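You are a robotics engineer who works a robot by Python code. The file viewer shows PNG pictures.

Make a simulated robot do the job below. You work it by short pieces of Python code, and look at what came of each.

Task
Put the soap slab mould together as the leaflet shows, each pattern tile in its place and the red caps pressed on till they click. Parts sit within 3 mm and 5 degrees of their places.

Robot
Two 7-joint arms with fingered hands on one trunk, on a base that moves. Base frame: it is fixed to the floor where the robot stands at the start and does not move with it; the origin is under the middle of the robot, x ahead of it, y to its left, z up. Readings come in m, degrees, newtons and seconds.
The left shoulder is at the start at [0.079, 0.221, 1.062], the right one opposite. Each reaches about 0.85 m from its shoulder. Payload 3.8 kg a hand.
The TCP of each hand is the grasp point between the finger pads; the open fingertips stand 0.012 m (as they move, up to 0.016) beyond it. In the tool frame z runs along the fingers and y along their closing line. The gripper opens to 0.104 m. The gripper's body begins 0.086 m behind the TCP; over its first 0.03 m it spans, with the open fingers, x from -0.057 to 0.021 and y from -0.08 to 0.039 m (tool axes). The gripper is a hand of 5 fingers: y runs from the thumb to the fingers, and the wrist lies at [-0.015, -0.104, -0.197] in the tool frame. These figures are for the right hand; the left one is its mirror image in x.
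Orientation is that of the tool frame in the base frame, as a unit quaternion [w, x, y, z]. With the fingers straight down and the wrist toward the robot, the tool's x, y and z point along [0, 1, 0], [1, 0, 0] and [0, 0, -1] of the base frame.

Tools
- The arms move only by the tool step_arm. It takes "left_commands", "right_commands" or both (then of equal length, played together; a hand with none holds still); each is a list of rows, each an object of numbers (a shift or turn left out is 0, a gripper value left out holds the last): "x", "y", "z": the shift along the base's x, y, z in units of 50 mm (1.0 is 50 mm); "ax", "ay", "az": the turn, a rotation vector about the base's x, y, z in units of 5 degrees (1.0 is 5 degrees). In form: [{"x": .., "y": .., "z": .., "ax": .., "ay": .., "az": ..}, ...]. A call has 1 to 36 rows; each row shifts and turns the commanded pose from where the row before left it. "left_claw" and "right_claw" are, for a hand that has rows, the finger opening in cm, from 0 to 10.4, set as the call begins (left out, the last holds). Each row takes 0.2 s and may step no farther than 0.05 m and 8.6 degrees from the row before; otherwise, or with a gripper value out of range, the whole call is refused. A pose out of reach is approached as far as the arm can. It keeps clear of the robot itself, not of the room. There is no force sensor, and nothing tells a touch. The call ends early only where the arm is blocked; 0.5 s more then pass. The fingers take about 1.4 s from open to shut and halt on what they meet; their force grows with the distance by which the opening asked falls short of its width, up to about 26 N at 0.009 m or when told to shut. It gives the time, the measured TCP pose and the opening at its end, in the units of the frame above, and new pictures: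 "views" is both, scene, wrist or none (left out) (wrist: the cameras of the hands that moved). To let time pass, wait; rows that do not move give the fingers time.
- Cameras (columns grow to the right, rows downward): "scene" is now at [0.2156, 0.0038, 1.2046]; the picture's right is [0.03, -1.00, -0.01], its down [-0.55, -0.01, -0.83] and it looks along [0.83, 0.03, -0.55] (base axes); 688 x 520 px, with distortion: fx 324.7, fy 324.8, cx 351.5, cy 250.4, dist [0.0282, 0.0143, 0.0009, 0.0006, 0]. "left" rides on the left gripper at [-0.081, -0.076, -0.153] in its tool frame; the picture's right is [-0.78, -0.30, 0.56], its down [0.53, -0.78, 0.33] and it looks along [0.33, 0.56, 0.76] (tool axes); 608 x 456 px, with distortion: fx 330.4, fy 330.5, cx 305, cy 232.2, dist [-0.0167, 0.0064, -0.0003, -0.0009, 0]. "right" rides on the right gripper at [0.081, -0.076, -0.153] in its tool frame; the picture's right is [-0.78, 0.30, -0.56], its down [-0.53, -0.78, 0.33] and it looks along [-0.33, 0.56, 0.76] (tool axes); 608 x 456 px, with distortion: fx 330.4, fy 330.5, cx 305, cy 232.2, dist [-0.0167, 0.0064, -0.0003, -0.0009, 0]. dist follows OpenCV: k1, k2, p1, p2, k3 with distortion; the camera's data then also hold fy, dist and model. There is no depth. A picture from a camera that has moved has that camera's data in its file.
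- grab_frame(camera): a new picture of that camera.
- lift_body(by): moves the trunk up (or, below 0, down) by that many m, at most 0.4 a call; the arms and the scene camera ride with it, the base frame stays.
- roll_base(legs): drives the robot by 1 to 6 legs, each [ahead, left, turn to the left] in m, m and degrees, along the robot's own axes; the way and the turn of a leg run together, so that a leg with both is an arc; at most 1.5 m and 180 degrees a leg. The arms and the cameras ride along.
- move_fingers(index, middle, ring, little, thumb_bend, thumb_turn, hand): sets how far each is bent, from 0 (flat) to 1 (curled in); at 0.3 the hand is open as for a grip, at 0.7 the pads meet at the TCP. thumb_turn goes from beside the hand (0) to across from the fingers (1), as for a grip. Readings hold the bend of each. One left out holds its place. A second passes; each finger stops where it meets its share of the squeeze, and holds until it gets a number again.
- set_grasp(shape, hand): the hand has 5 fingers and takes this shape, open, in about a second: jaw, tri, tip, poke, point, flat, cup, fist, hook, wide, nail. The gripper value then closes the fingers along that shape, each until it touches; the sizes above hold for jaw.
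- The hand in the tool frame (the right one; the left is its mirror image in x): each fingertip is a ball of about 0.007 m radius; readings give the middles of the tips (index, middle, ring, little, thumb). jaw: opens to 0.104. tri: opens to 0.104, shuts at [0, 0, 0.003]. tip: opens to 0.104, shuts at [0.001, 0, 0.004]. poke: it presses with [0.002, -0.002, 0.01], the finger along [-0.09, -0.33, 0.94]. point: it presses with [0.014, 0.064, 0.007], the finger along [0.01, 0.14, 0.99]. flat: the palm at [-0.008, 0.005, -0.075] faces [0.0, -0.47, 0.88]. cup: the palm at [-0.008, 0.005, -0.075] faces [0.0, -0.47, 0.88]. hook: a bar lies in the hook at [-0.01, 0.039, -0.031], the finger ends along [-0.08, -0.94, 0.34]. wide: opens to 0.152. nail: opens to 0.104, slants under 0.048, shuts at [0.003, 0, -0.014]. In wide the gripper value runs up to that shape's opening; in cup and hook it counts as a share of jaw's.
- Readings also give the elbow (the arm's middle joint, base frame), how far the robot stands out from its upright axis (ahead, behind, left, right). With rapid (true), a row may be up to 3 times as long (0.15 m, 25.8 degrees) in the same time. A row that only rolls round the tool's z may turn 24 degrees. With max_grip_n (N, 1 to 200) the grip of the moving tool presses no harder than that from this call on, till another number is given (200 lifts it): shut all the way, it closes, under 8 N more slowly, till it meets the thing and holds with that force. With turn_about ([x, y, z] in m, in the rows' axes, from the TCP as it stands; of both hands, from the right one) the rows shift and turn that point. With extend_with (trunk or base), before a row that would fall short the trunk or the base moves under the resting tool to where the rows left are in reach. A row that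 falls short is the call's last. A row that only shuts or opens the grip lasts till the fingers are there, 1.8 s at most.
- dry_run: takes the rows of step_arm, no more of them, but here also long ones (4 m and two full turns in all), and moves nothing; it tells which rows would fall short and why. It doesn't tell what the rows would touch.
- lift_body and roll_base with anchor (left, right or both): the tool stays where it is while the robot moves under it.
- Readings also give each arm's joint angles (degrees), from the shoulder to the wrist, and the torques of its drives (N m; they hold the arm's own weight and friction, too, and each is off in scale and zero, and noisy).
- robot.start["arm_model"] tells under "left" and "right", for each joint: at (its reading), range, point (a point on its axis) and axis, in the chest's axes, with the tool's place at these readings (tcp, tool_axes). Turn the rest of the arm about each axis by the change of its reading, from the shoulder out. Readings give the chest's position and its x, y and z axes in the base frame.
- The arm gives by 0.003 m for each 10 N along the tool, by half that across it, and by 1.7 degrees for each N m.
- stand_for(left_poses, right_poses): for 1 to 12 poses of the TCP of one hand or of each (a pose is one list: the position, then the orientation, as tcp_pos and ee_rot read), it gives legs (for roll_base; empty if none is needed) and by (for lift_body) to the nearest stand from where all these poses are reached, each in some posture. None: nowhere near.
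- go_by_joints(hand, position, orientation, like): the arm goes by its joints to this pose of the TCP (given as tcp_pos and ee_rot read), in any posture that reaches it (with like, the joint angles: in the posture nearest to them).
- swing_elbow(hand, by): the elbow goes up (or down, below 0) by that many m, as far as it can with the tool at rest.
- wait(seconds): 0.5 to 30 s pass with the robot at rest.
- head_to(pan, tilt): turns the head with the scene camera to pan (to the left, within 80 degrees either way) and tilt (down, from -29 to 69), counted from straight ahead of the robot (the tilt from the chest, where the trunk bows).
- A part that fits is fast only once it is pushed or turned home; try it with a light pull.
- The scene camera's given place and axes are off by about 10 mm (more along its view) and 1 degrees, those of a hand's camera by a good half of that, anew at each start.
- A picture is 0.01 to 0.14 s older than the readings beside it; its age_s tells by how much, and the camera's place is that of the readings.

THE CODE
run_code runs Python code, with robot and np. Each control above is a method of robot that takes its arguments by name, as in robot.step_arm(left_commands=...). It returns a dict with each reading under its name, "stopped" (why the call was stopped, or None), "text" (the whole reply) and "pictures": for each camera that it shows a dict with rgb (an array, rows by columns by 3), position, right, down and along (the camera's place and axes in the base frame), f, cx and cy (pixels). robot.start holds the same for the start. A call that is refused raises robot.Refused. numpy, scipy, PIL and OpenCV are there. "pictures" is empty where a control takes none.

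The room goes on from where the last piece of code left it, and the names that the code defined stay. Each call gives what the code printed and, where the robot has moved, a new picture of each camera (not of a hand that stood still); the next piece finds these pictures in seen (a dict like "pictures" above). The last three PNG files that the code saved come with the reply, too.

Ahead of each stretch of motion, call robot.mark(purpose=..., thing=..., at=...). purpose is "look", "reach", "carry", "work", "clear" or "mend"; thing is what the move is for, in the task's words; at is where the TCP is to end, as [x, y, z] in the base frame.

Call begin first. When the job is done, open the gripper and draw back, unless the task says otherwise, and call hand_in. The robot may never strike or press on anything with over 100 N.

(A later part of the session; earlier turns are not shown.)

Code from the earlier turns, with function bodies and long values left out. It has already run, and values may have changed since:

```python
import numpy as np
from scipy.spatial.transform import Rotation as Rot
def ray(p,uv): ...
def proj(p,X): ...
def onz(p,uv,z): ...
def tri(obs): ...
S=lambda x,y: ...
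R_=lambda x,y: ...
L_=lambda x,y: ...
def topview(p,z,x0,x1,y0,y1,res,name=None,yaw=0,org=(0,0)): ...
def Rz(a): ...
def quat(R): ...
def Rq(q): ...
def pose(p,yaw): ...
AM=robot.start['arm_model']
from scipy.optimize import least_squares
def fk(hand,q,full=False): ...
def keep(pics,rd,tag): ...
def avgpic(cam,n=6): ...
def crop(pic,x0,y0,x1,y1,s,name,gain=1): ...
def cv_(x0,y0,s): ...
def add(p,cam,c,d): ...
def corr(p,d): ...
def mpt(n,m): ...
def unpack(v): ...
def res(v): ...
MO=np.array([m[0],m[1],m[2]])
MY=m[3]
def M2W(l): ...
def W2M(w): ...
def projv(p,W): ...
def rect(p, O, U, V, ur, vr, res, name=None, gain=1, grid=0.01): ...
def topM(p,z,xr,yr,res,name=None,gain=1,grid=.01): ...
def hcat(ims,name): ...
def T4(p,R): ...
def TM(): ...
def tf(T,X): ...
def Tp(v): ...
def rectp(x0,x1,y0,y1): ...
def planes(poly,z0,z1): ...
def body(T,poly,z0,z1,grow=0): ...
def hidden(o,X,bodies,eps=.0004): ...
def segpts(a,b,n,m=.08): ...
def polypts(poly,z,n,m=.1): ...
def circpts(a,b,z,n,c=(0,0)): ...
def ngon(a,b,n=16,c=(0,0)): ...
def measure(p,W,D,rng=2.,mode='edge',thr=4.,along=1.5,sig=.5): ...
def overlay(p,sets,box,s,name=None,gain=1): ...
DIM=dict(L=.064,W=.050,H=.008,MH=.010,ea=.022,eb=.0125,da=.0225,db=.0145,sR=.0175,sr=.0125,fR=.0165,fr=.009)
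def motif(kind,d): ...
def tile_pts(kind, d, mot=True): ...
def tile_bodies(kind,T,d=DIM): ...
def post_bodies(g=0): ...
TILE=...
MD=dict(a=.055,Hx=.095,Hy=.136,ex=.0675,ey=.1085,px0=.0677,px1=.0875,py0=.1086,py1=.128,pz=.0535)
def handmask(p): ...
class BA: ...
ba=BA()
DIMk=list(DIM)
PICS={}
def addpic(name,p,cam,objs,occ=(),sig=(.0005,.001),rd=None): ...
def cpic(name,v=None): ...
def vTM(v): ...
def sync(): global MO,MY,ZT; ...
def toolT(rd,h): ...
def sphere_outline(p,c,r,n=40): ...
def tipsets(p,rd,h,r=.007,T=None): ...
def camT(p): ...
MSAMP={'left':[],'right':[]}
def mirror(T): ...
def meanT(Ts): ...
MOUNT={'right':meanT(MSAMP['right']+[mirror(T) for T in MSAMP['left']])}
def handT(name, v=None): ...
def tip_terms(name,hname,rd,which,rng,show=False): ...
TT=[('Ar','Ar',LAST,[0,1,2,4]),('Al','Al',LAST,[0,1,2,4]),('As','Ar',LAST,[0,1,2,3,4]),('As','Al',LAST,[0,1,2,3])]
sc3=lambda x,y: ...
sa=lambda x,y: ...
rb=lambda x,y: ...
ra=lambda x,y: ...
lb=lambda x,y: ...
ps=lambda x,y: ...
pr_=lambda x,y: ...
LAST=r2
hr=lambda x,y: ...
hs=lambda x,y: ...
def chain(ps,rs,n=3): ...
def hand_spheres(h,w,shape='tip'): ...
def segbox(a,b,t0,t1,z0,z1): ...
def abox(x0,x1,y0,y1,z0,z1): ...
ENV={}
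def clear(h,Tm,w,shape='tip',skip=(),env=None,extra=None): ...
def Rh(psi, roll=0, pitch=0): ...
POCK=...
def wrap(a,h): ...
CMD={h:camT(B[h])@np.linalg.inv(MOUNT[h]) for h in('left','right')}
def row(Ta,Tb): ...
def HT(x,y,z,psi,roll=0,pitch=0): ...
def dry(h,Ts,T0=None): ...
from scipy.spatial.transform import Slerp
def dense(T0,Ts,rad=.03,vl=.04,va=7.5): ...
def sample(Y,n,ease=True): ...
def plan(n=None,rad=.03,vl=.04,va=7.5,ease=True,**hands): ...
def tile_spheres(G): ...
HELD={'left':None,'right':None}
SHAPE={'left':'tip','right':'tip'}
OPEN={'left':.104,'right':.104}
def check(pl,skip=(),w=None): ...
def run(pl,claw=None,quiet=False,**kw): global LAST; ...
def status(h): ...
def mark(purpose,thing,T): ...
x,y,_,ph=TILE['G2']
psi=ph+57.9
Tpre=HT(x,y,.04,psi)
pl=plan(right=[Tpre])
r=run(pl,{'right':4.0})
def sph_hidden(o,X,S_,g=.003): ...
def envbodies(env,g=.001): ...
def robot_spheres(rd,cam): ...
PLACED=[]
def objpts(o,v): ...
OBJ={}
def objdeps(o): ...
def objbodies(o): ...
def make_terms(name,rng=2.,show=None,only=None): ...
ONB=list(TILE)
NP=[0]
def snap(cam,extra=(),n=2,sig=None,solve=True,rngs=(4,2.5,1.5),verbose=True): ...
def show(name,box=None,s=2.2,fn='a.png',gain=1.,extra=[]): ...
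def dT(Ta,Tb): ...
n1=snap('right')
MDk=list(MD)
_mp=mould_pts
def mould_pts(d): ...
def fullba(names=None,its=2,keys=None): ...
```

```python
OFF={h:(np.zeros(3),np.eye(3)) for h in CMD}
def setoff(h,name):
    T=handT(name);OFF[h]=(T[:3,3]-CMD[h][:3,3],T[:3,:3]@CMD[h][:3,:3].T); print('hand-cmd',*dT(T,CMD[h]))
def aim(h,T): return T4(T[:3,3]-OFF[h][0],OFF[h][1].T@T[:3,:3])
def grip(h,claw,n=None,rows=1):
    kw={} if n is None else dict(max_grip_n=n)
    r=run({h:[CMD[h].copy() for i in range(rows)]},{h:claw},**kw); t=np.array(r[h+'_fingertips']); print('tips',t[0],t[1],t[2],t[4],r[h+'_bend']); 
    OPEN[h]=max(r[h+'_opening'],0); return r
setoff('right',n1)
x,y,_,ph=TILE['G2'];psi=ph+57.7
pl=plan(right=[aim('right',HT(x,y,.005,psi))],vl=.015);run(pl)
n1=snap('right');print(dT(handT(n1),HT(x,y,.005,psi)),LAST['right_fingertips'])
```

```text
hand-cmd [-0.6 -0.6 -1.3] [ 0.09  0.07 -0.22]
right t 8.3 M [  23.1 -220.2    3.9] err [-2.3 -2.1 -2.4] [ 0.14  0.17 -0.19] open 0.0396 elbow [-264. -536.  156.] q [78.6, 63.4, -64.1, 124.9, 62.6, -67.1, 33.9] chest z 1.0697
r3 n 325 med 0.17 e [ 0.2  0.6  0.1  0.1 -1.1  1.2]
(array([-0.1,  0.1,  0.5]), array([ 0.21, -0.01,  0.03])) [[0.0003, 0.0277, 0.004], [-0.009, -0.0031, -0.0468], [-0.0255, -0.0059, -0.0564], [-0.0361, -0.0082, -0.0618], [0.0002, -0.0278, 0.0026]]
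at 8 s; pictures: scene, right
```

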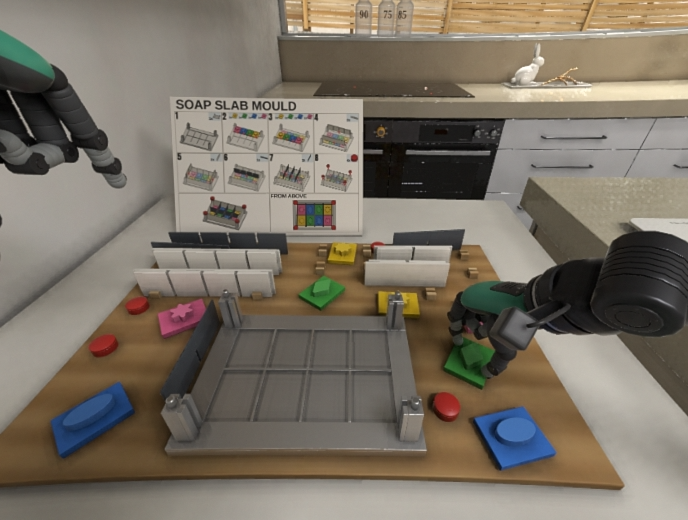

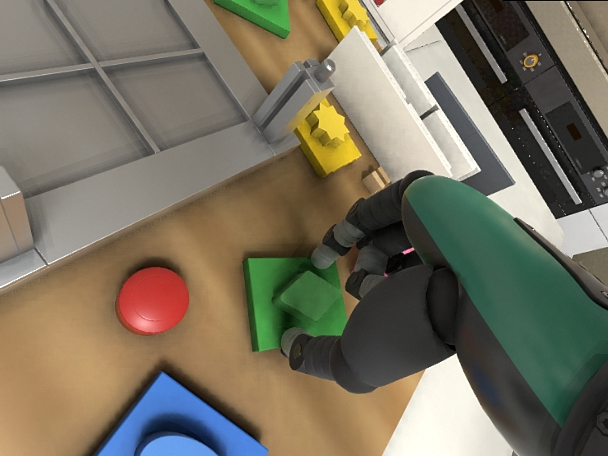

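```python
grip('right',0,12)
def hold_tile(h,key,Tw,Th):
    # in-hand pose: G0 * delta
    G0=np.linalg.inv(Th)@Tw; HOLD[h]=dict(key=key,G=G0,kind=key[0],pts=lambda v:tile_pts(key[0],DIM),bodies=lambda T:tile_bodies(key[0],T))
HOLD={}
def dlt(d): return T4(d[:3],Rot.from_rotvec(d[3:6]).as_matrix())
def look(h,others=('scene',),sig=(.0015,.03),rngs=(4,2.5,1.5,1.5),draw=True,box=None):
    """localise hand h and fit what it holds; returns the picture's name"""
    H_=HOLD[h];k='h%d'%(NP[0]+1);ba.par(k,np.zeros(6),[sig[0]]*3+[sig[1]]*3 if len(sig)==2 else sig);G0=H_['G'].copy();hn=h[0]+str(NP[0]+1)
    OBJ[k]=dict(T=lambda v:handT(hn,v)@G0@dlt(v[k]),pts=H_['pts'],bodies=H_['bodies'],deps=[k,'e'+hn])
    names=[snap(h,[k])]+[snap(c,[k]) for c in others]
    for rng in rngs:
        t=[]
        for nm in names: t+=[(f,list(dict.fromkeys(d)),rb_) for f,d,rb_ in make_terms(nm,rng if rng<=1.5 else 1.5,only=[o for o in PICS[nm]['objs'] if o!=k])+make_terms(nm,rng,only=[k])]
        ba.solve(t,[k]+['e'+nm for nm in names])
    for nm in names:
        tt=make_terms(nm,1.5,only=[k]); r=tt[0][0](ba.v)*.4 if tt else np.zeros(0); print(' ',nm,'held pts',len(r),np.median(np.abs(r)).round(2) if len(r) else '')
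    H_['G']=G0@dlt(ba.v[k]); T=handT(hn)@H_['G']; Tm=np.linalg.inv(TM())@T; H_['Tm']=Tm
    print('slip mm',(ba.v[k][:3]*1000).round(1),'deg',np.degrees(ba.v[k][3:]).round(1),'sd',(ba.sd[k][:3]*1000).round(2),np.degrees(ba.sd[k][3:]).round(2))
    print('held at',(Tm[:3,3]*1000).round(1),'ypr',Rot.from_matrix(Tm[:3,:3]).as_euler('ZYX',degrees=True).round(2)); setoff(h,hn)
    if draw:
        ims=[]
        for nm in names:
            p=cpic(nm);uv=projv(p,tf(T,H_['pts'](ba.v)[:,:3]));lo=np.maximum(uv.min(0)-25,0);hi=np.minimum(uv.max(0)+25,p['rgb'].shape[1::-1])
            if (hi-lo).min()>20: ims.append(show(nm,(*lo,*hi),min(8,760/(hi-lo).max()),None,1.3))
        hcat(ims,'held.png')
    return hn
Tw=TM()@Tp(TILE['G2']);hold_tile('right','G2',Tw,handT(n1));ONB.remove('G2')
n1=look('right')
```

```text
right t 9.0 M [  25.3 -219.3    6.2] err [-0.1 -1.2 -0.1] [ 0.14 -0.08 -0.19] open 0.0238 elbow [-264. -536.  156.] q [78.6, 63.4, -64.0, 124.9, 62.6, -67.0, 33.9] chest z 1.0697
tips [0.0001 0.0202 0.0055] [-0.009  -0.0031 -0.0468] [-0.0255 -0.0059 -0.0564] [ 0.0007 -0.0208  0.0033] [0.59, 0.93, 0.95, 0.96, 0.6, 1.0]
r4 n 261 med 0.17 e [ 0.2  0.7  0.1  0.1 -1.1  1.2]
s5 n 758 med 0.1 e [-0.2 -0.1 -0.1 -0.5  0.3 -0.2]
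  r4 held pts 56 0.06
  s5 held pts 46 0.08
slip mm [-0.  -0.6 -1.2] deg [ 0.1 -0.1  0.2] sd [0.19 0.09 0.31] [0.35 0.21 0.21]
held at [  25.  -218.9   -6.6] ypr [-31.75  -0.13   0.22]
hand-cmd [-0.2 -0.2 -0.1] [ 0.36 -0.05 -0.19]
at 9 s; pictures: scene, right, held.png
```

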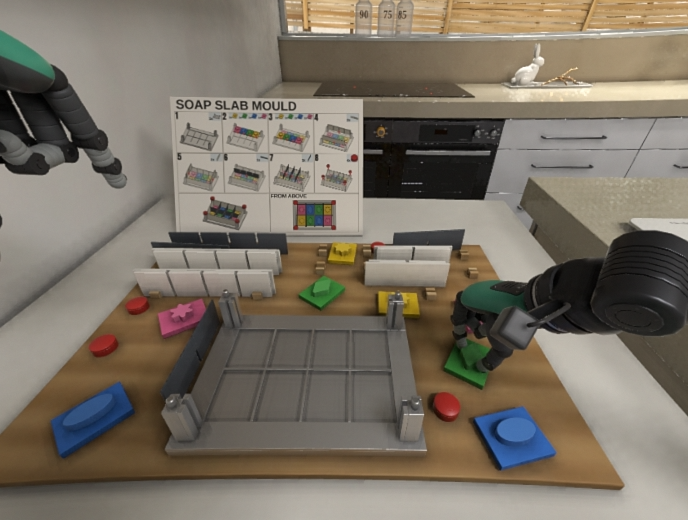

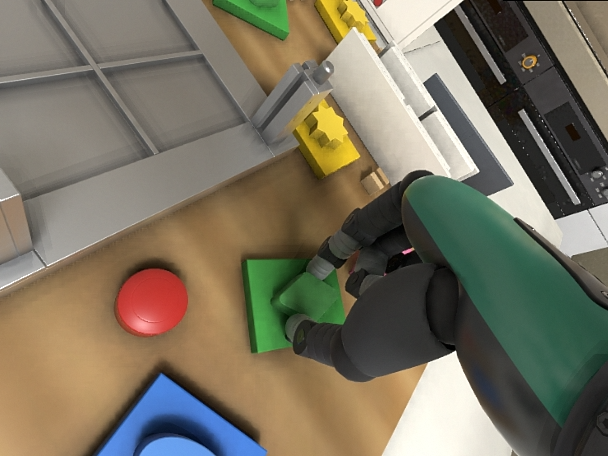

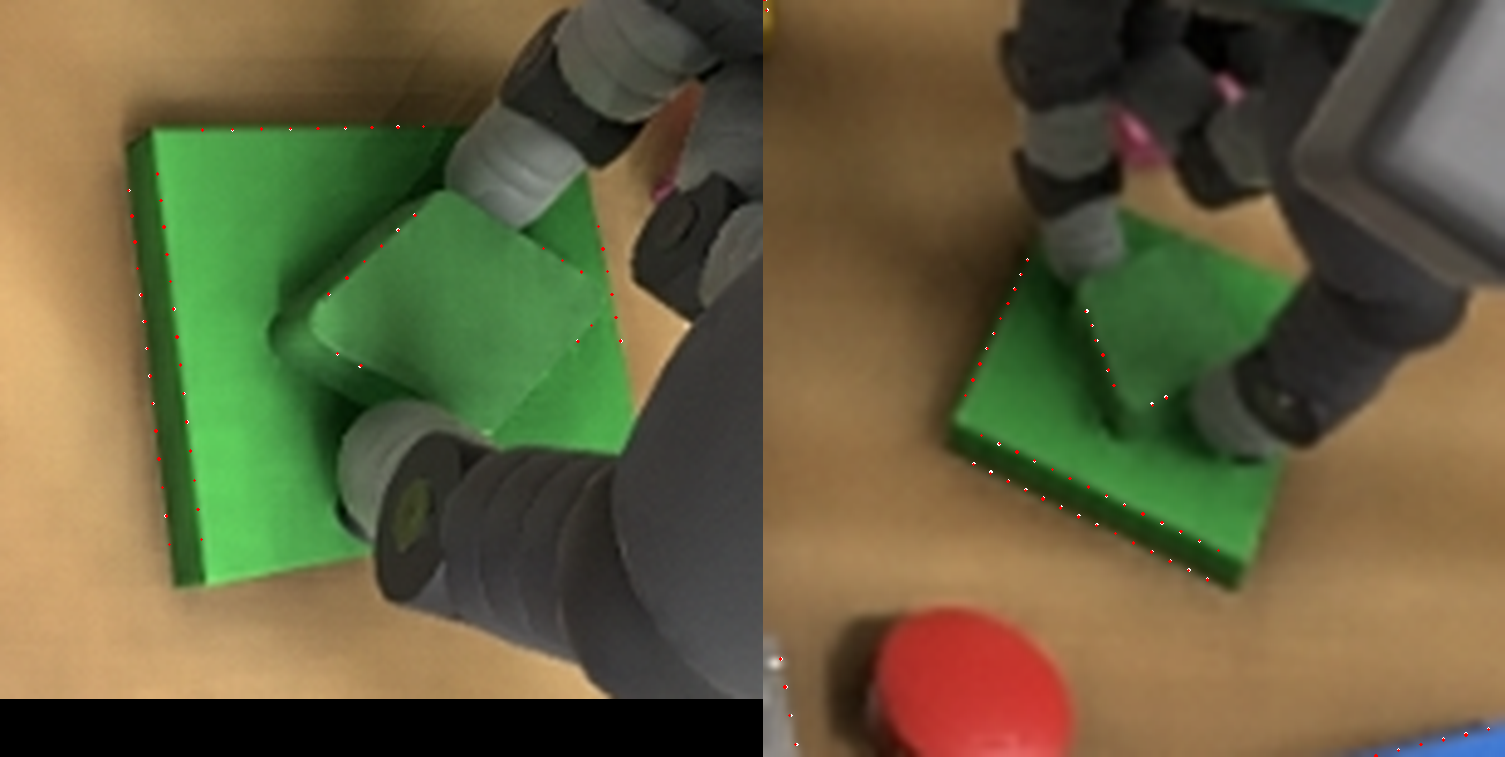

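```python
def handfor(h,Tobj): return Tobj@np.linalg.inv(HOLD[h]['G'])
def objT(x,y,z,yaw): return TM()@Tp([x,y,z,yaw])
def up(T,dz,dx=0,dy=0): T=T.copy();T[:3,3]+=Rz(MY)@np.array([dx,dy,dz]);return T
HELD['right']=tile_spheres(HOLD['right']['G'])
POCK={k:(np.sign(v[0])*.0345,v[1]) for k,v in POCK.items()}
Tg=aim('right',handfor('right',objT(*POCK['fG'],.013,0)))
pl=plan(right=[up(CMD['right'],.055),up(Tg,.045),Tg],vl=.035);check(pl)
mark('carry','green pattern tile',up(Tg,-.009));run(pl);n1=look('right')
```

```text
right 10 rows; least clearance (-0.3, 'postFR', 5) every row is in reach
hands apart 0.162
right t 11.8 M [ 34.3 -25.1  26.7] err [-0.3  1.5  0.8] [ 0.1   0.04 -0.2 ] open 0.0197 elbow [-146. -408.  144.] q [87.1, 29.8, -69.6, 104.6, 71.0, -68.8, 12.3] chest z 1.0723
r6 n 217 med 0.22 e [-0.2 -0.1 -0.4 -0.9 -3.5 -0.4]
s7 n 607 med 0.12 e [-0.   0.2 -0.2  0.2  0.2 -0.1]
  r6 held pts 53 0.1
  s7 held pts 29 0.1
slip mm [-0.3 -0.7 -0.2] deg [-0.1 -1.  -0.1] sd [0.22 0.11 0.37] [0.4  0.23 0.23]
held at [ 33.8 -26.2  12.8] ypr [ 0.05 -0.62 -0.26]
hand-cmd [-0.5  1.9 -0.1] [ 0.17  0.31 -0.05]
at 12 s; pictures: scene, right, held.png
```

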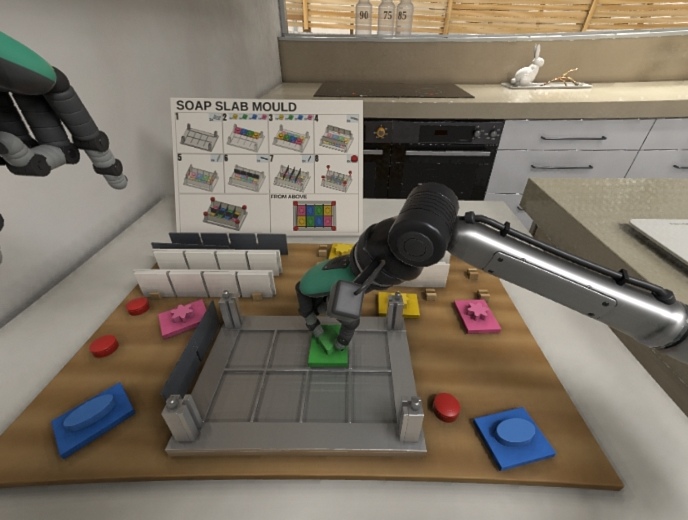

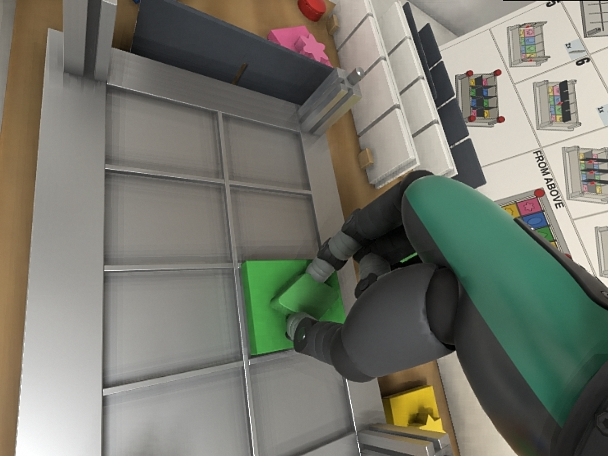

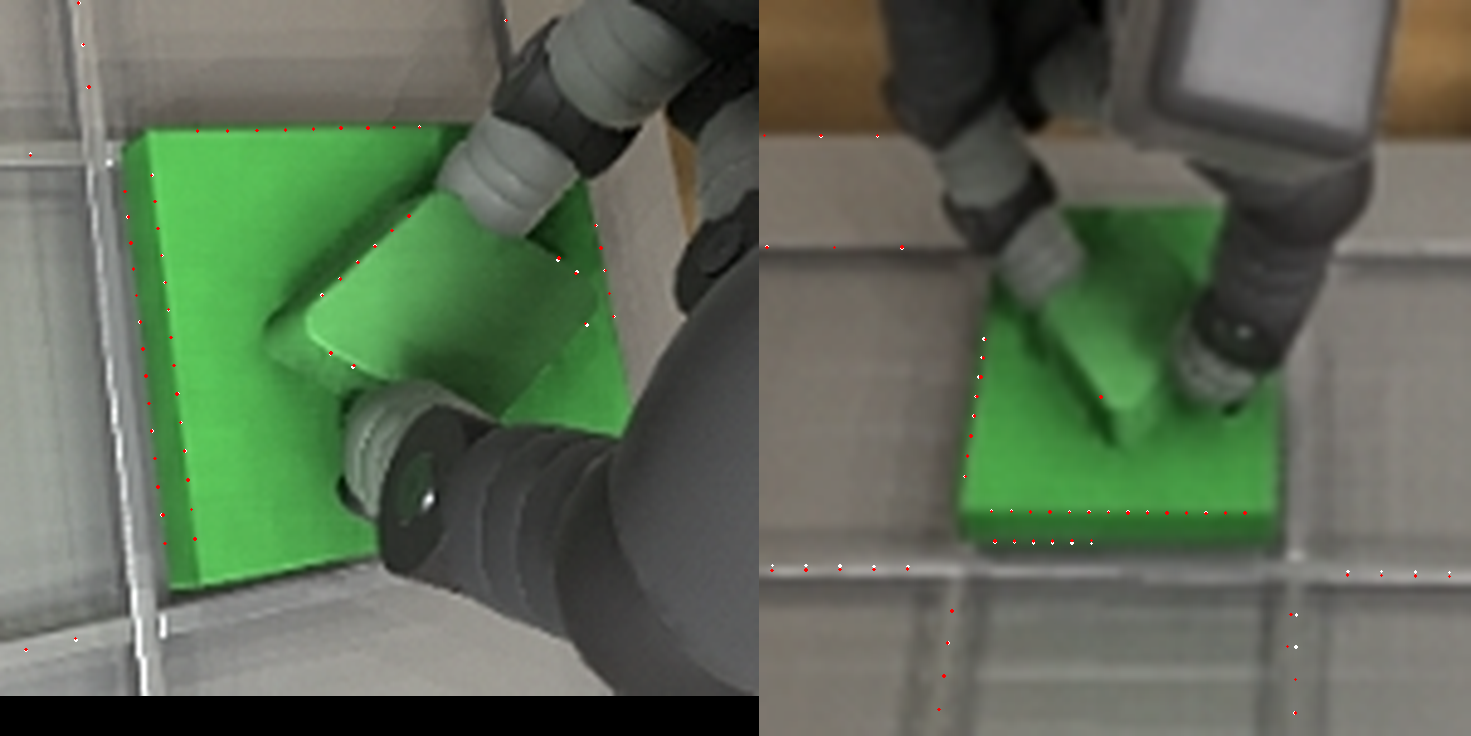

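```python
print(LAST['right_fingertips'],LAST['right_bend'])
Gi=np.linalg.inv(HOLD['right']['G']);print(tf(Gi,np.array(LAST['right_fingertips'])[[0,4]]))
fullba(['As','Al','Ar','Pr','r1','r3','r6','s7'],keys=[k for k in ba.v if k not in('ePs','ePl','es2','er4','es5','h4')])
show('r6',(0,0,456,456),3)
T=np.linalg.inv(TM())@OBJ['h6']['T'](ba.v);print(T[:3,3],Rot.from_matrix(T[:3,:3]).as_euler('ZYX',degrees=True))
```

```text
[[-0.0001, 0.016, 0.004], [-0.0074, -0.0016, -0.0583], [-0.0241, -0.0051, -0.0657], [-0.0366, -0.0053, -0.0711], [0.0003, -0.0195, 0.0023]] [0.63, 1.0, 1.0, 1.0, 0.62, 1.0]
[[ 0.009   0.0149  0.0088]
 [-0.0103 -0.0149  0.0108]]
mould [ 0.7616  0.1263  0.8487 -9.3875]
md [ 0.0551  0.0956  0.1364  0.0676  0.1085  0.0675  0.0872  0.1085  0.1284  0.0531 -0.0002]
dim [0.0648 0.0508 0.0077 0.0108 0.0218 0.012  0.0238 0.015  0.0179 0.013  0.0165 0.009 ]
zt [-0.0059]
scene [-0.0049 -0.0076 -0.0077 -0.0106  0.012  -0.0127]
left [-0.0037 -0.0007  0.0064 -0.0006  0.0085 -0.0066]
right [-0.0036 -0.0013 -0.0043 -0.0041  0.0026 -0.0034]
As 921 0.1 [-0.  -0.  -0.  -0.1  0.1 -0.1]
Al 538 0.14 [-0.4 -0.7 -0.1  0.4 -0.3 -0.1]
Ar 574 0.08 [ 0.1  0.1 -0.1 -1.3 -0.  -0.4]
Pr 510 0.1 [-0.2  0.2  0.1  1.2 -0.  -0.3]
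r1 441 0.12 [-0.5 -0.3  0.4  0.4 -0.8  0.2]
r3 327 0.11 [ 0.   0.4  0.2 -0.8 -0.1  0.7]
r6 270 0.17 [-0.4 -0.2 -0.1 -0.6 -2.6 -0.3]
s7 631 0.11 [ 0.1  0.   0.  -0.   0.   0.1]
[ 0.0335 -0.0263  0.0132] [-0.0229 -0.4875 -0.4202]
at 12 s; pictures: a.png
```

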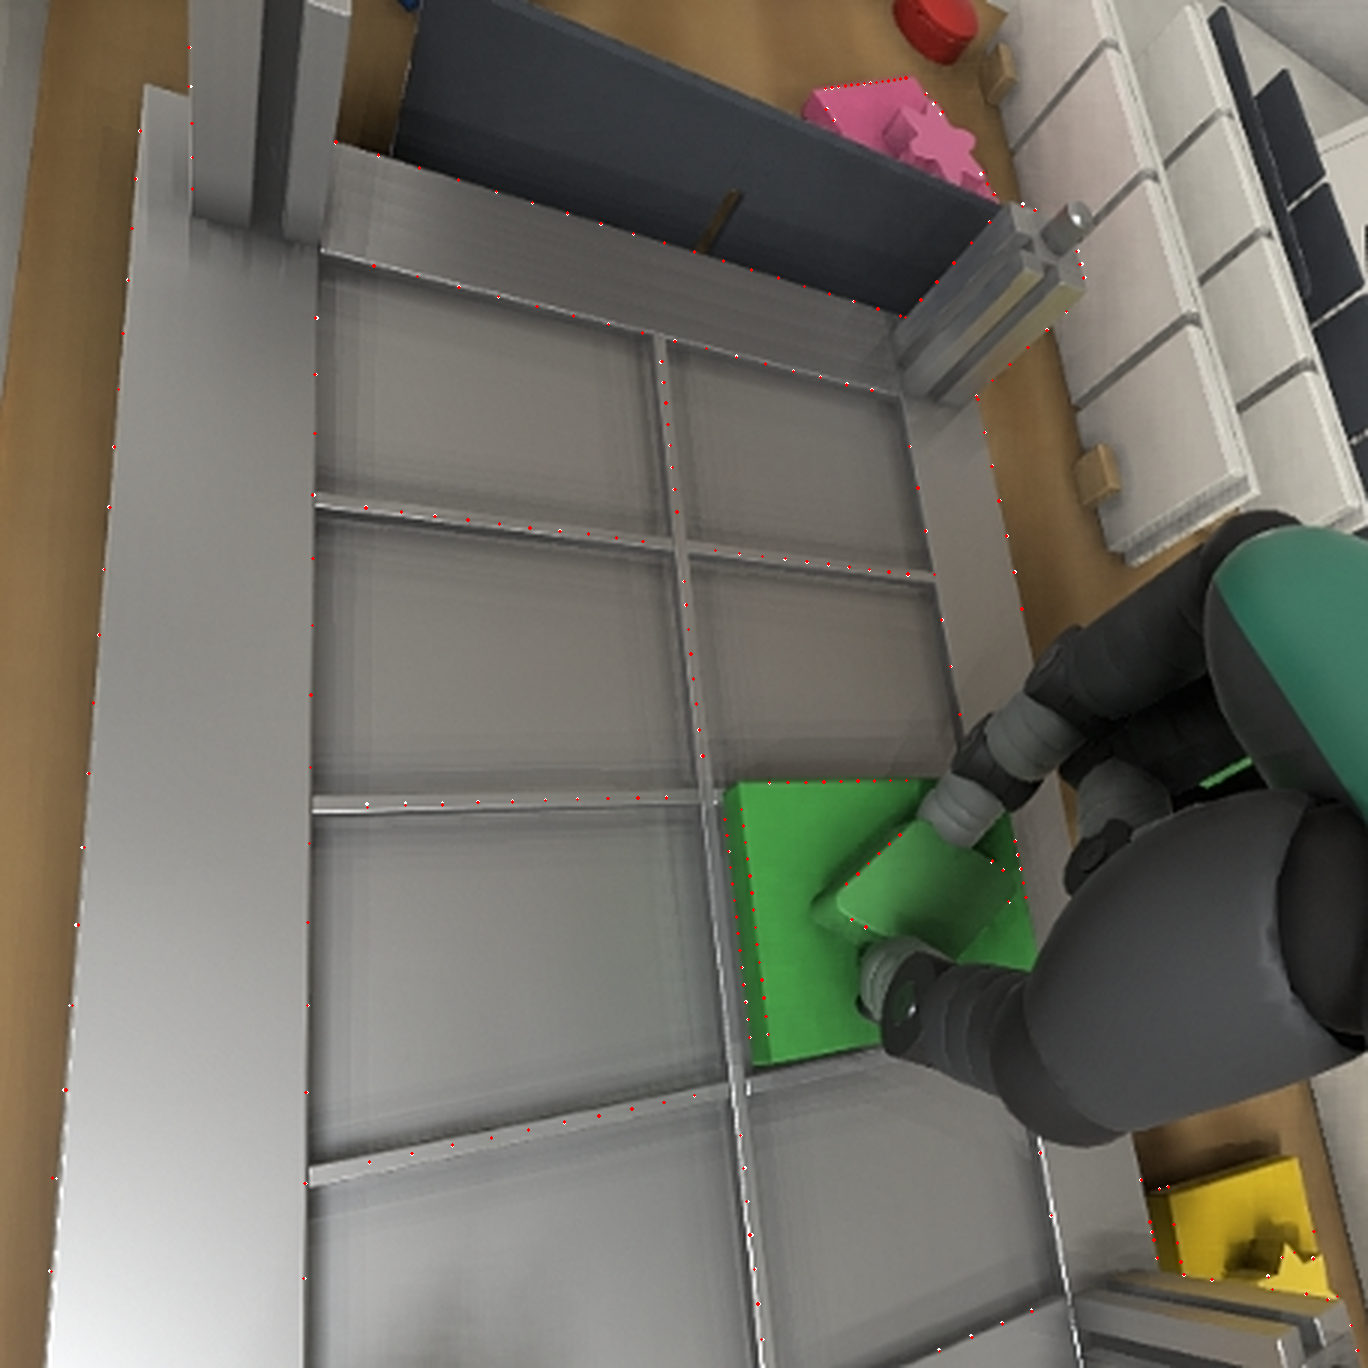

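```python
def go(pl,claw=None,skip=(),minc=3.,w=None,**kw):
    Mi=np.linalg.inv(TM())
    for h,Ts in pl.items():
        Ts_=[CMD[h]]+Ts; ex=hand_spheres(h,(w or {}).get(h,(claw or {}).get(h,OPEN[h]*100)/100 if (claw or {}).get(h,1)>0 else OPEN[h]),SHAPE[h])
        if HELD[h] is not None: ex=np.r_[ex,HELD[h]]
        cs=[]
        for i in range(1,len(Ts_)):
            for f in(.33,.66,1):
                T=Ts_[i].copy();T[:3,3]=Ts_[i-1][:3,3]*(1-f)+Ts_[i][:3,3]*f; c=clear(h,Mi@T,0,skip=skip,extra=ex); cs.append((float(c[0]),c[1],i))
        d=dry(h,Ts); print(h,len(Ts),'rows; least clearance',min(cs),d)
        if min(cs)[0]<minc or ('every row' not in d and 'extend_with' not in kw): raise RuntimeError('not run')
    return run(pl,claw,**kw)
HOLD['right']['G']=np.linalg.inv(handT('r6'))@OBJ['h6']['T'](ba.v);setoff('right','r6')
Tg=aim('right',handfor('right',objT(*POCK['fG'],.0065,0)))
go(plan(right=[up(Tg,.004),Tg],n=3,rad=0,vl=.004,ease=False));n1=look('right')
```

```text
hand-cmd [-0.5  2.1 -0.3] [ 0.19  0.26 -0.06]
right 3 rows; least clearance (52.3, 'postFR', 3) every row is in reach
right t 12.6 M [ 34.7 -28.6  20.7] err [-0.9 -0.4  1.1] [-0.05 -0.26 -0.22] open 0.0199 elbow [-152. -411.  144.] q [86.2, 30.5, -69.5, 104.7, 71.1, -68.1, 11.7] chest z 1.0723
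r8 n 213 med 0.19 e [ 0.4 -0.2  0.2  0.  -1.7 -0.1]
s9 n 592 med 0.12 e [ 0.1  0.1 -0.1  0.2 -0.   0.1]
  r8 held pts 54 0.29
  s9 held pts 34 0.06
slip mm [-0.1  0.3  0.5] deg [-0.8 -0.2  0.2] sd [0.25 0.11 0.4 ] [0.41 0.25 0.25]
held at [ 33.9 -28.8   8.6] ypr [ 0.14 -0.46 -0.86]
hand-cmd [-1.   0.5  1.2] [ 0.17 -0.   -0.11]
at 13 s; pictures: scene, right, held.png
```

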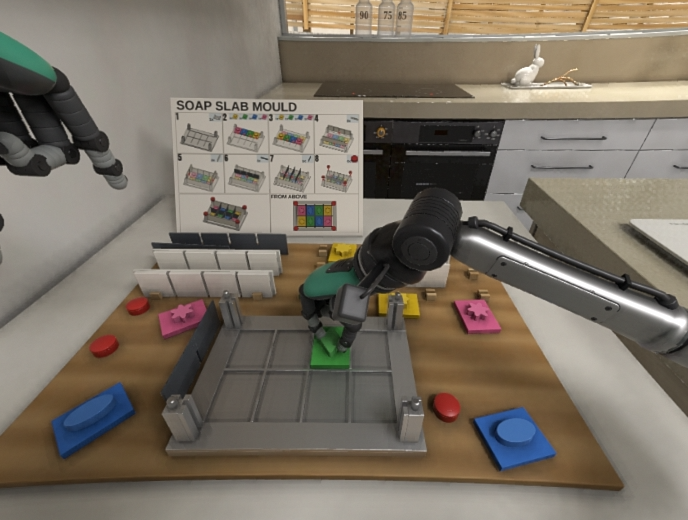

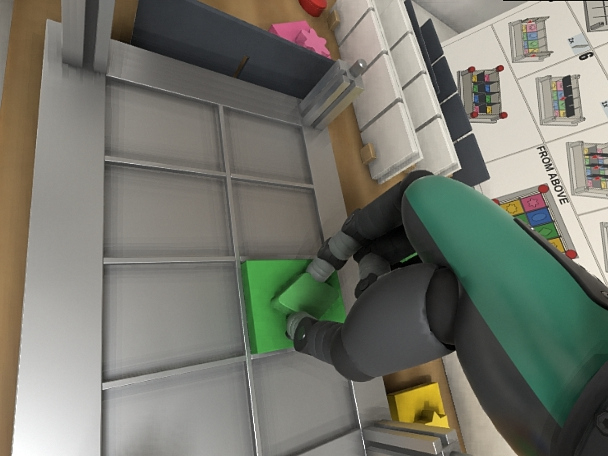

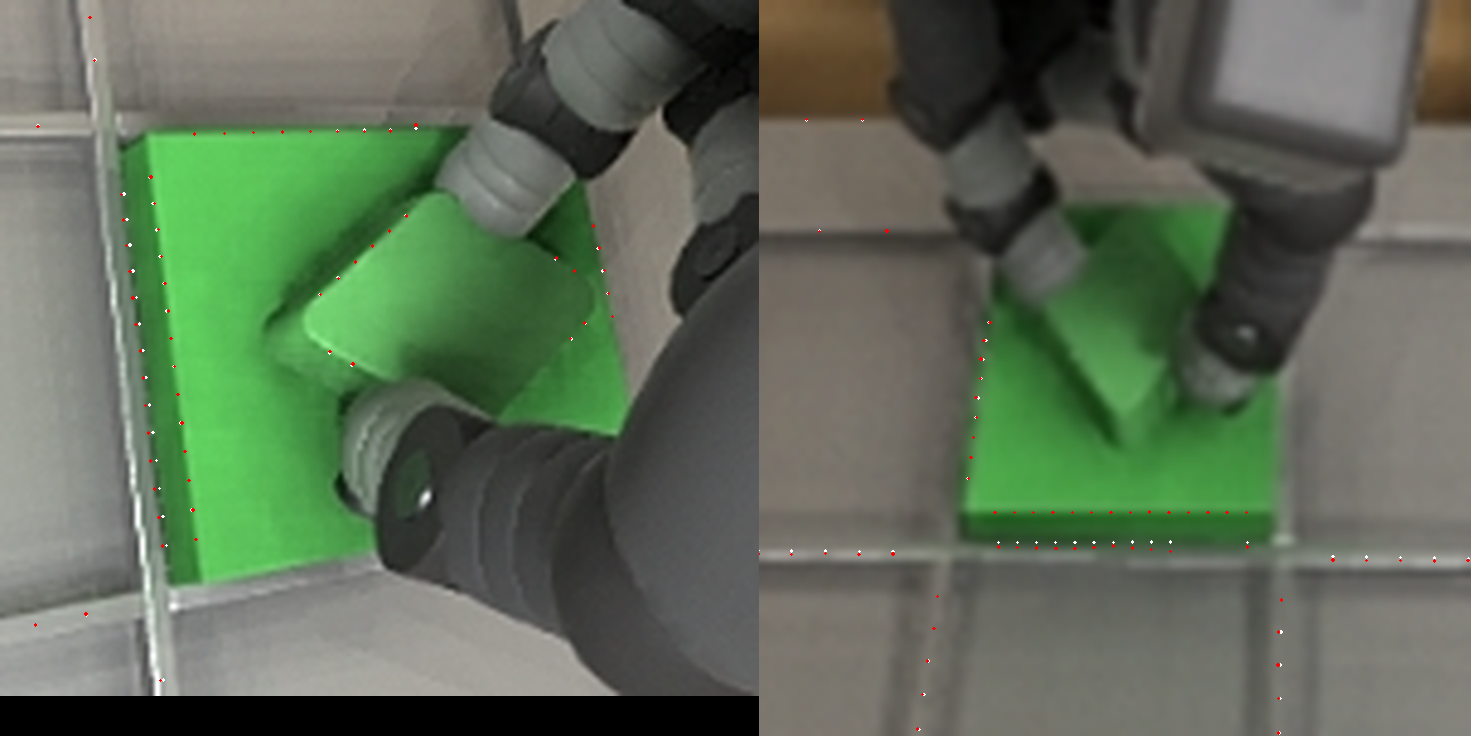

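```python
go(plan(right=[up(CMD['right'],0,.0006,.0015)],n=2,rad=0,ease=False));n1=look('right')
```

```text
right 2 rows; least clearance (52.6, 'postFR', 1) every row is in reach
right t 13.6 M [ 34.4 -28.4  19.6] err [-1.9 -1.7 -0. ] [-0.14 -0.13 -0.22] open 0.0196 elbow [-152. -411.  144.] q [86.2, 30.3, -69.6, 104.5, 71.0, -68.1, 11.6] chest z 1.0722
r10 n 212 med 0.18 e [-0.7  0.5  1.7 -1.7 -3.5  1. ]
s11 n 587 med 0.12 e [-0.   0.1 -0.1  0.2  0.   0.1]
  r10 held pts 41 0.1
  s11 held pts 26 0.11
slip mm [ 0.4  0.2 -0.9] deg [ 0.8  0.  -0.3] sd [0.22 0.1  0.35] [0.4  0.27 0.25]
held at [ 34.6 -28.4   6.6] ypr [-0.12 -0.38 -0.21]
hand-cmd [-1.4 -0.6  0.2] [ 0.06  0.07 -0.11]
at 14 s; pictures: scene, held.png
```

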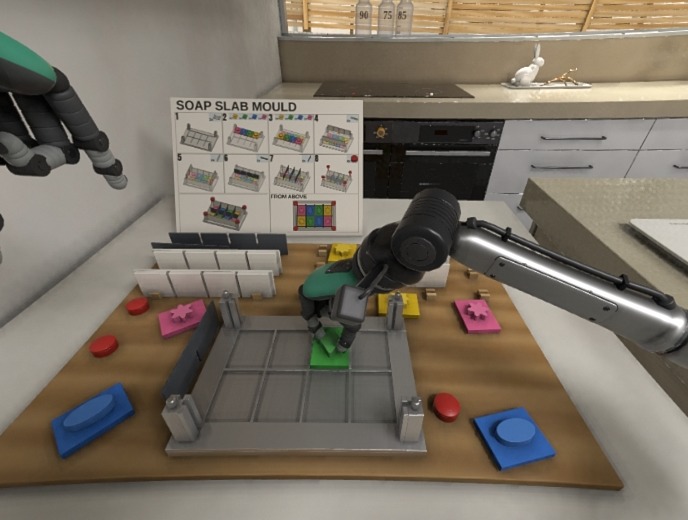

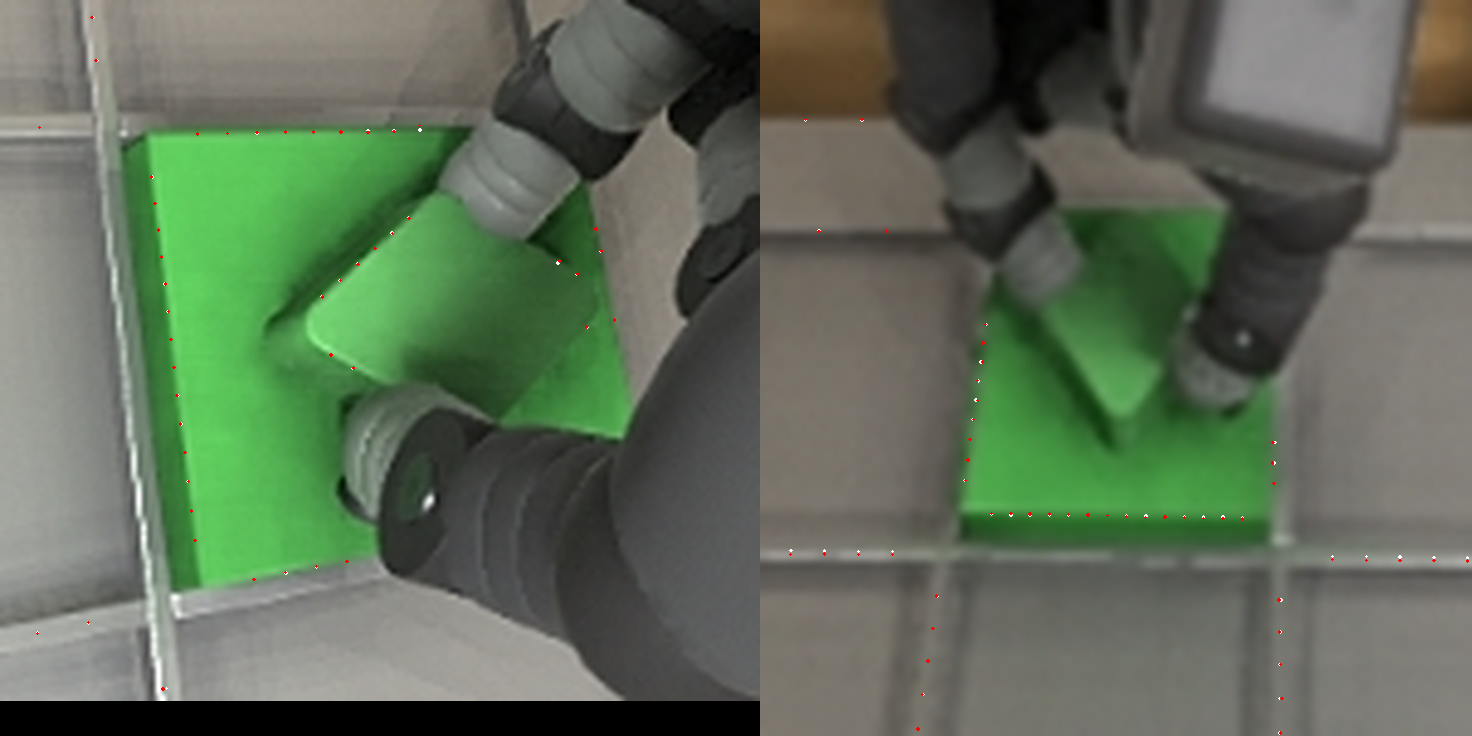

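```python
go(plan(right=[up(CMD['right'],-.0035,0,.0003)],n=2,rad=0,ease=False));n1=look('right')
```

```text
right 2 rows; least clearance (52.6, 'postFR', 2) every row is in reach
right t 14.3 M [ 34.  -28.1  18.8] err [-2.2 -1.7  2.7] [-0.05 -0.26 -0.22] open 0.0196 elbow [-151. -414.  141.] q [86.0, 30.3, -69.7, 104.6, 70.7, -67.9, 11.7] chest z 1.0723
r12 n 208 med 0.2 e [-0.3 -0.7  1.  -1.3 -2.7  0.5]
s13 n 585 med 0.12 e [-0.  -0.   0.  -0.1 -0.   0.1]
  r12 held pts 41 0.12
  s13 held pts 25 0.07
slip mm [ 0.1 -0.1  0.1] deg [-0.2  0.   0.1] sd [0.24 0.11 0.38] [0.41 0.28 0.25]
held at [ 34.7 -28.3   5.2] ypr [-0.06 -0.51 -0.37]
hand-cmd [-1.4 -0.8  2.1] [ 0.13 -0.08 -0.13]
at 14 s; pictures: scene, held.png
```

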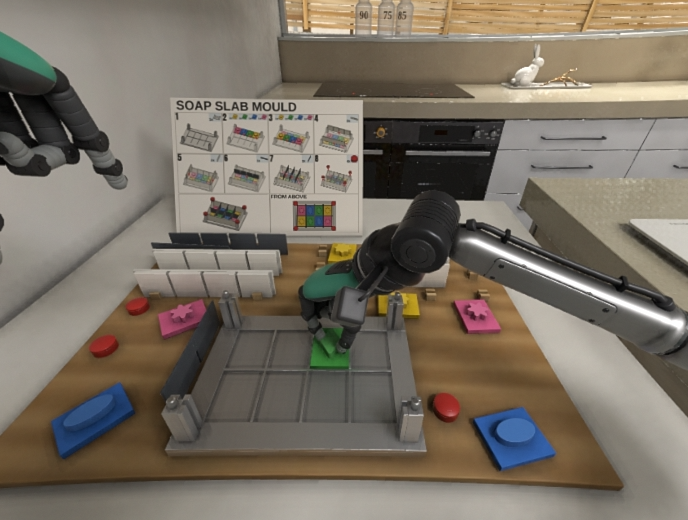

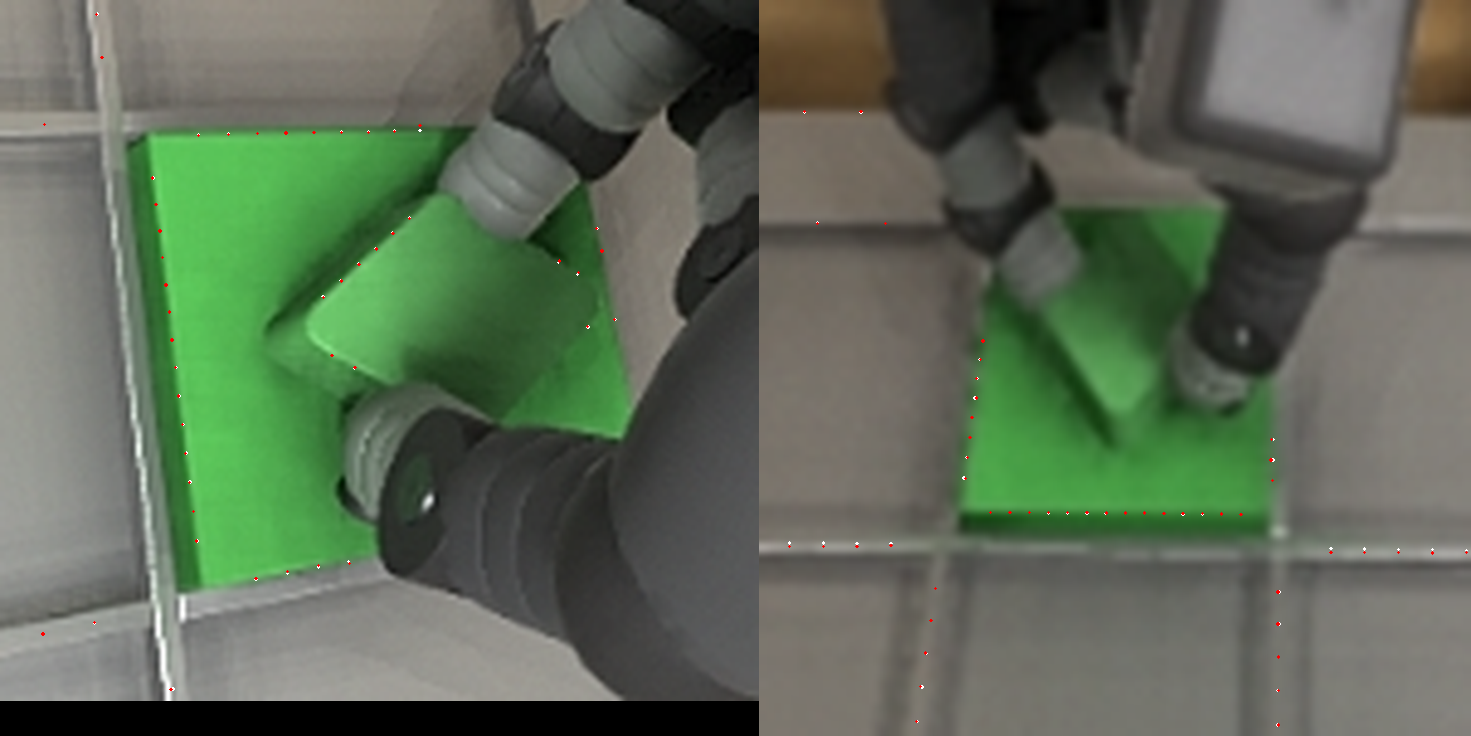

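```python
s_=cpic('As');l_=cpic('Al')
for p,uv in [(s_,(0,327)),(s_,(80,264)),(s_,(163,198)),(l_,(233,403)),(l_,(240,452))]: print(W2M(onz(p,uv,MO[2]-.025)))
for uv in[(345,335),(366,450),(352,333),(378,452)]: print('floor',W2M(onz(cpic('Pl'),uv,0.)))
print('table edge',W2M(onz(cpic('Pr'),(304,333),MO[2]-.025)),W2M(onz(cpic('Ps'),(28,274),MO[2]-.025)))
def chestT(rd=None):
    rd=rd or LAST; R=np.array(rd['chest axes']).T;u,s,vt=np.linalg.svd(R);return T4(np.array(rd['chest position']),u@vt)
def ik(h,T,q0,elbow=None,C=None,we=.05):
    C=chestT() if C is None else C; Tc=np.linalg.inv(C)@T; rg=np.array(AM[h]['range'],float)
    def f(q):
        p,R,pts=fk(h,q,True); r=np.r_[(p-Tc[:3,3])*10,Rot.from_matrix(R@Tc[:3,:3].T).as_rotvec()*2]
        return np.r_[r,(tf(C,pts[3])-elbow)*we] if elbow is not None else np.r_[r,(q-q0)*1e-4]
    s=least_squares(f,np.clip(q0,rg[:,0]+.01,rg[:,1]-.01),bounds=(rg[:,0],rg[:,1]),x_scale=30); p,R,pts=fk(h,s.x,True)
    return s.x,np.linalg.norm(s.fun[:6]),W2M(tf(C,pts[3]))
def swivels(h,T,q0=None,angs=(-60,-40,-20,0,20,40,60),C=None):
    C=chestT() if C is None else C; sh=tf(C,AM[h]['point'][1]); wr=tf(T,[.015*(1 if h=='left' else -1),-.1044,-.1973]); d=wr-sh;L=np.linalg.norm(d);d/=L
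    a=(.2936**2-.3294**2+L*L)/(2*L)
    if a>.2936: print('too far',L);return
    rr=np.sqrt(.2936**2-a*a); out=np.cross([0,0,1],d)*(1 if h=='left' else -1);out/=np.linalg.norm(out);u=np.cross(d,out);u*=np.sign(u[2])
    for an in angs:
        e=sh+a*d+rr*(np.cos(np.radians(an))*out+np.sin(np.radians(an))*u); q,err,el=ik(h,T,np.array(q0 if q0 is not None else LAST[h+'_joint angles']),e,C,we=.5)
        print('  ',an,'err %.3f'%err,'miss %.3f'%np.linalg.norm(W2M(e)-el),(el*1000).round(),q.round())
for a in[(-.054,.238,.005,-134),(-.054,.238,.005,-134,20),(-.054,.238,.005,46),(.0345,.0275,.016,90)]:
    print(a);swivels('left',HT(*a))
```

```text
[ 0.0958  0.479  -0.025 ]
[ 0.2563  0.4765 -0.025 ]
[ 0.5615  0.4662 -0.025 ]
[-0.0022  0.4781 -0.025 ]
[-0.0698  0.482  -0.025 ]
floor [-0.1332  0.5346 -0.8487]
floor [-0.5297  0.5507 -0.8487]
floor [-0.1337  0.5025 -0.8487]
floor [-0.5401  0.5077 -0.8487]
table edge [-0.1731 -0.4557 -0.025 ] [-0.1535  0.4759 -0.025 ]
(-0.054, 0.238, 0.005, -134)
   -60 err 0.004 miss 0.129 [-271.  409.  116.] [  54.   62.  -29.  100.  110. -115.  -95.]
   -40 err 0.002 miss 0.056 [-271.  409.  117.] [  54.   62.  -29.  100.  110. -115.  -95.]
   -20 err 0.000 miss 0.000 [-272.  416.  135.] [  60.   66.  -37.  100.  113. -112.  -97.]
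   0 err 0.000 miss 0.000 [-275.  429.  209.] [ 101.   73.  -88.  100.  125.  -99. -104.]
   20 err 0.000 miss 0.000 [-269.  417.  283.] [ 144.   66. -141.  100.  138.  -88. -113.]
   40 err 0.002 miss 0.061 [-266.  412.  297.] [ 148.   64. -147.  100.  141.  -86. -115.]
   60 err 0.005 miss 0.134 [-266.  412.  297.] [ 148.   64. -147.  100.  141.  -86. -115.]
(-0.054, 0.238, 0.005, -134, 20)
   -60 err 0.002 miss 0.072 [-314.  393.   53.] [  29.   53.    5.  107.  104. -115. -106.]
   -40 err 0.000 miss 0.000 [-316.  397.   59.] [  29.   54.    4.  107.  105. -114. -106.]
   -20 err 0.000 miss 0.000 [-331.  434.  128.] [  30.   71.   -8.  107.  117. -100. -112.]
   0 err 0.000 miss 0.000 [-334.  448.  206.] [  87.   85.  -75.  107.  129.  -87. -120.]
   20 err 0.002 miss 0.044 [-331.  446.  242.] [ 154.   82. -147.  106.  136.  -82. -125.]
   40 err 0.006 miss 0.122 [-331.  446.  242.] [ 154.   82. -147.  106.  136.  -82. -125.]
   60 err 0.010 miss 0.196 [-330.  446.  243.] [ 154.   82. -147.  106.  136.  -82. -125.]
(-0.054, 0.238, 0.005, 46)
   -60 err 0.015 miss 0.161 [-330.  415.   83.] [  26.   63.  -11.  143.   34. -115.   86.]
   -40 err 0.007 miss 0.068 [-328.  417.   87.] [  27.   63.  -12.  143.   35. -115.   87.]
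   -20 err 0.000 miss 0.000 [-326.  428.  114.] [  31.   69.  -17.  143.   40. -112.   91.]
   0 err 0.000 miss 0.000 [-323.  445.  210.] [100.  83. -88. 143.  52. -99. 104.]
   20 err 0.003 miss 0.046 [-320.  441.  262.] [ 157.   78. -147.  143.   57.  -92.  110.]
   40 err 0.010 miss 0.141 [-318.  440.  263.] [ 157.   77. -147.  143.   57.  -91.  110.]
   60 err 0.016 miss 0.231 [-317.  439.  265.] [ 157.   77. -147.  142.   58.  -91.  110.]
(0.0345, 0.0275, 0.016, 90)
   -60 err 0.006 miss 0.243 [-110.  221.  264.] [ 116.   19. -104.   91.   89. -115.  160.]
   -40 err 0.005 miss 0.184 [-110.  222.  264.] [ 116.   19. -104.   91.   89. -115.  160.]
   -20 err 0.004 miss 0.119 [-111.  222.  265.] [ 116.   19. -104.   91.   89. -115.  160.]
   0 err 0.002 miss 0.051 [-111.  221.  265.] [ 116.   19. -104.   91.   89. -115.  160.]
   20 err 0.000 miss 0.000 [-113.  217.  282.] [ 120.   18. -108.   91.   93. -111.  160.]
   40 err 0.000 miss 0.000 [-130.  186.  343.] [ 133.   11. -125.   91.  107.  -98.  158.]
   60 err 0.000 miss 0.000 [-157.  140.  387.] [ 145.    1. -140.   91.  121.  -86.  152.]
at 14 s; pictures: none, as the robot has not moved
```

```python
X,e=tri([(cpic('s2'),(527,178)),(cpic('Ar'),(433,142)),(cpic('Pr'),(446,110))]);print('counter far corner',W2M(X),e, 'near',W2M(onz(cpic('Ps'),(594,349),X[2])))
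def placed(h,key):
    Tm=HOLD[h]['Tm'];k=key+'p';ba.par(k,[*Tm[:3,3],Rot.from_matrix(Tm[:3,:3]).as_euler('ZYX',degrees=True)[0]],[.002,.002,.002,2]);PLACED.append(k);HELD[h]=None;return k
def prefix(pl,pre):
    n=max(len(v) for v in pre.values()); out={}
    for h in pl: out[h]=(pre[h] if h in pre else [])+pl[h]
    m=max(len(v) for v in out.values())
    return {h:v+[v[-1]]*(m-len(v)) for h,v in out.items()}
def planfrom(h,T0,Ts,**kw):
    old=CMD[h];CMD[h]=T0
    try: return plan(**{h:Ts},**kw)[h]
    finally: CMD[h]=old
def release_rows(h,Ts,lift=.002,**kw):
    T1=up(CMD[h],lift); return [up(CMD[h],lift*.5),T1]+planfrom(h,T1,Ts,**kw)
placed('right','G2')
Tw=HT(.10,-.24,.135,90)
rows=release_rows('right',[up(CMD['right'],.085),up(CMD['right'],.115,.02,-.06),Tw])
mark('clear','green pattern tile',Tw);go({'right':rows},{'right':4.2},minc=8)
robot.mark(purpose='reach',thing='blue pattern tile',at=[float(v) for v in M2W([-.054,.238,.005])])
def rebase(r,r0):
    a=r0['robot x, y, heading'];b=r['robot x, y, heading']
    D=T4([b[0],b[1],0],Rz(b[2]))@np.linalg.inv(T4([a[0],a[1],0],Rz(a[2])))
    for h in CMD: CMD[h]=D@CMD[h]; OFF[h]=(np.zeros(3),np.eye(3))
r0=LAST;r=robot.roll_base(legs=[[.02,-.05,0]]);LAST=r;rebase(r,r0);print(r['stopped'],r['robot x, y, heading'],r['stands out']);status('left');status('right')
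n2=snap('scene');n3=snap('left');n4=snap('right')
```

```text
counter far corner [ 0.5567 -0.5139  0.0435] [array([0.7, 0.1]), array([-1.2, -0.2]), array([ 0.8, -0.3])] near [-0.2017 -0.4454  0.0435]
right 12 rows; least clearance (52.7, 'postFR', 1) every row is in reach
right t 17.2 M [  99.8 -240.   133.7] err [-0.2 -0.  -1.3] [ 0.11  0.01 -0.25] open 0.0421 elbow [-164. -451.  191.] q [94.5, 38.3, -52.8, 72.7, 104.8, -97.0, -53.5] chest z 1.0727
None [0.2895, 0.0926, -10.7] [0.649, 0.367, 0.543, 0.46]
left t 18.8 M [-31.2 102.2 254.1] err [-0.3 -1.7  0.3] [-0.08 -0.09 -0.01] open 0.1041 elbow [-207.  348.  227.] q [99.6, 59.5, -35.6, 125.5, 83.0, -115.0, 54.9] chest z 1.0718
right t 18.8 M [ 117.9 -288.4  135.2] err [-1.1 -0.1  0.2] [-0.23 -0.02 -0.25] open 0.0421 elbow [-148. -498.  194.] q [94.5, 38.3, -52.8, 72.8, 104.8, -97.0, -53.5] chest z 1.0718
s14 n 834 med 0.13 e [ 0.5 -0.3  0.2 -0.8 -0.3  0.3]
l15 n 550 med 0.15 e [ 1.5  0.4  1.2 -0.4  0.8 -1.6]
r16 n 611 med 0.17 e [ 0.7 -0.6 -0.9 -0.4  2.1 -0.5]
at 19 s; pictures: scene, right, left
```

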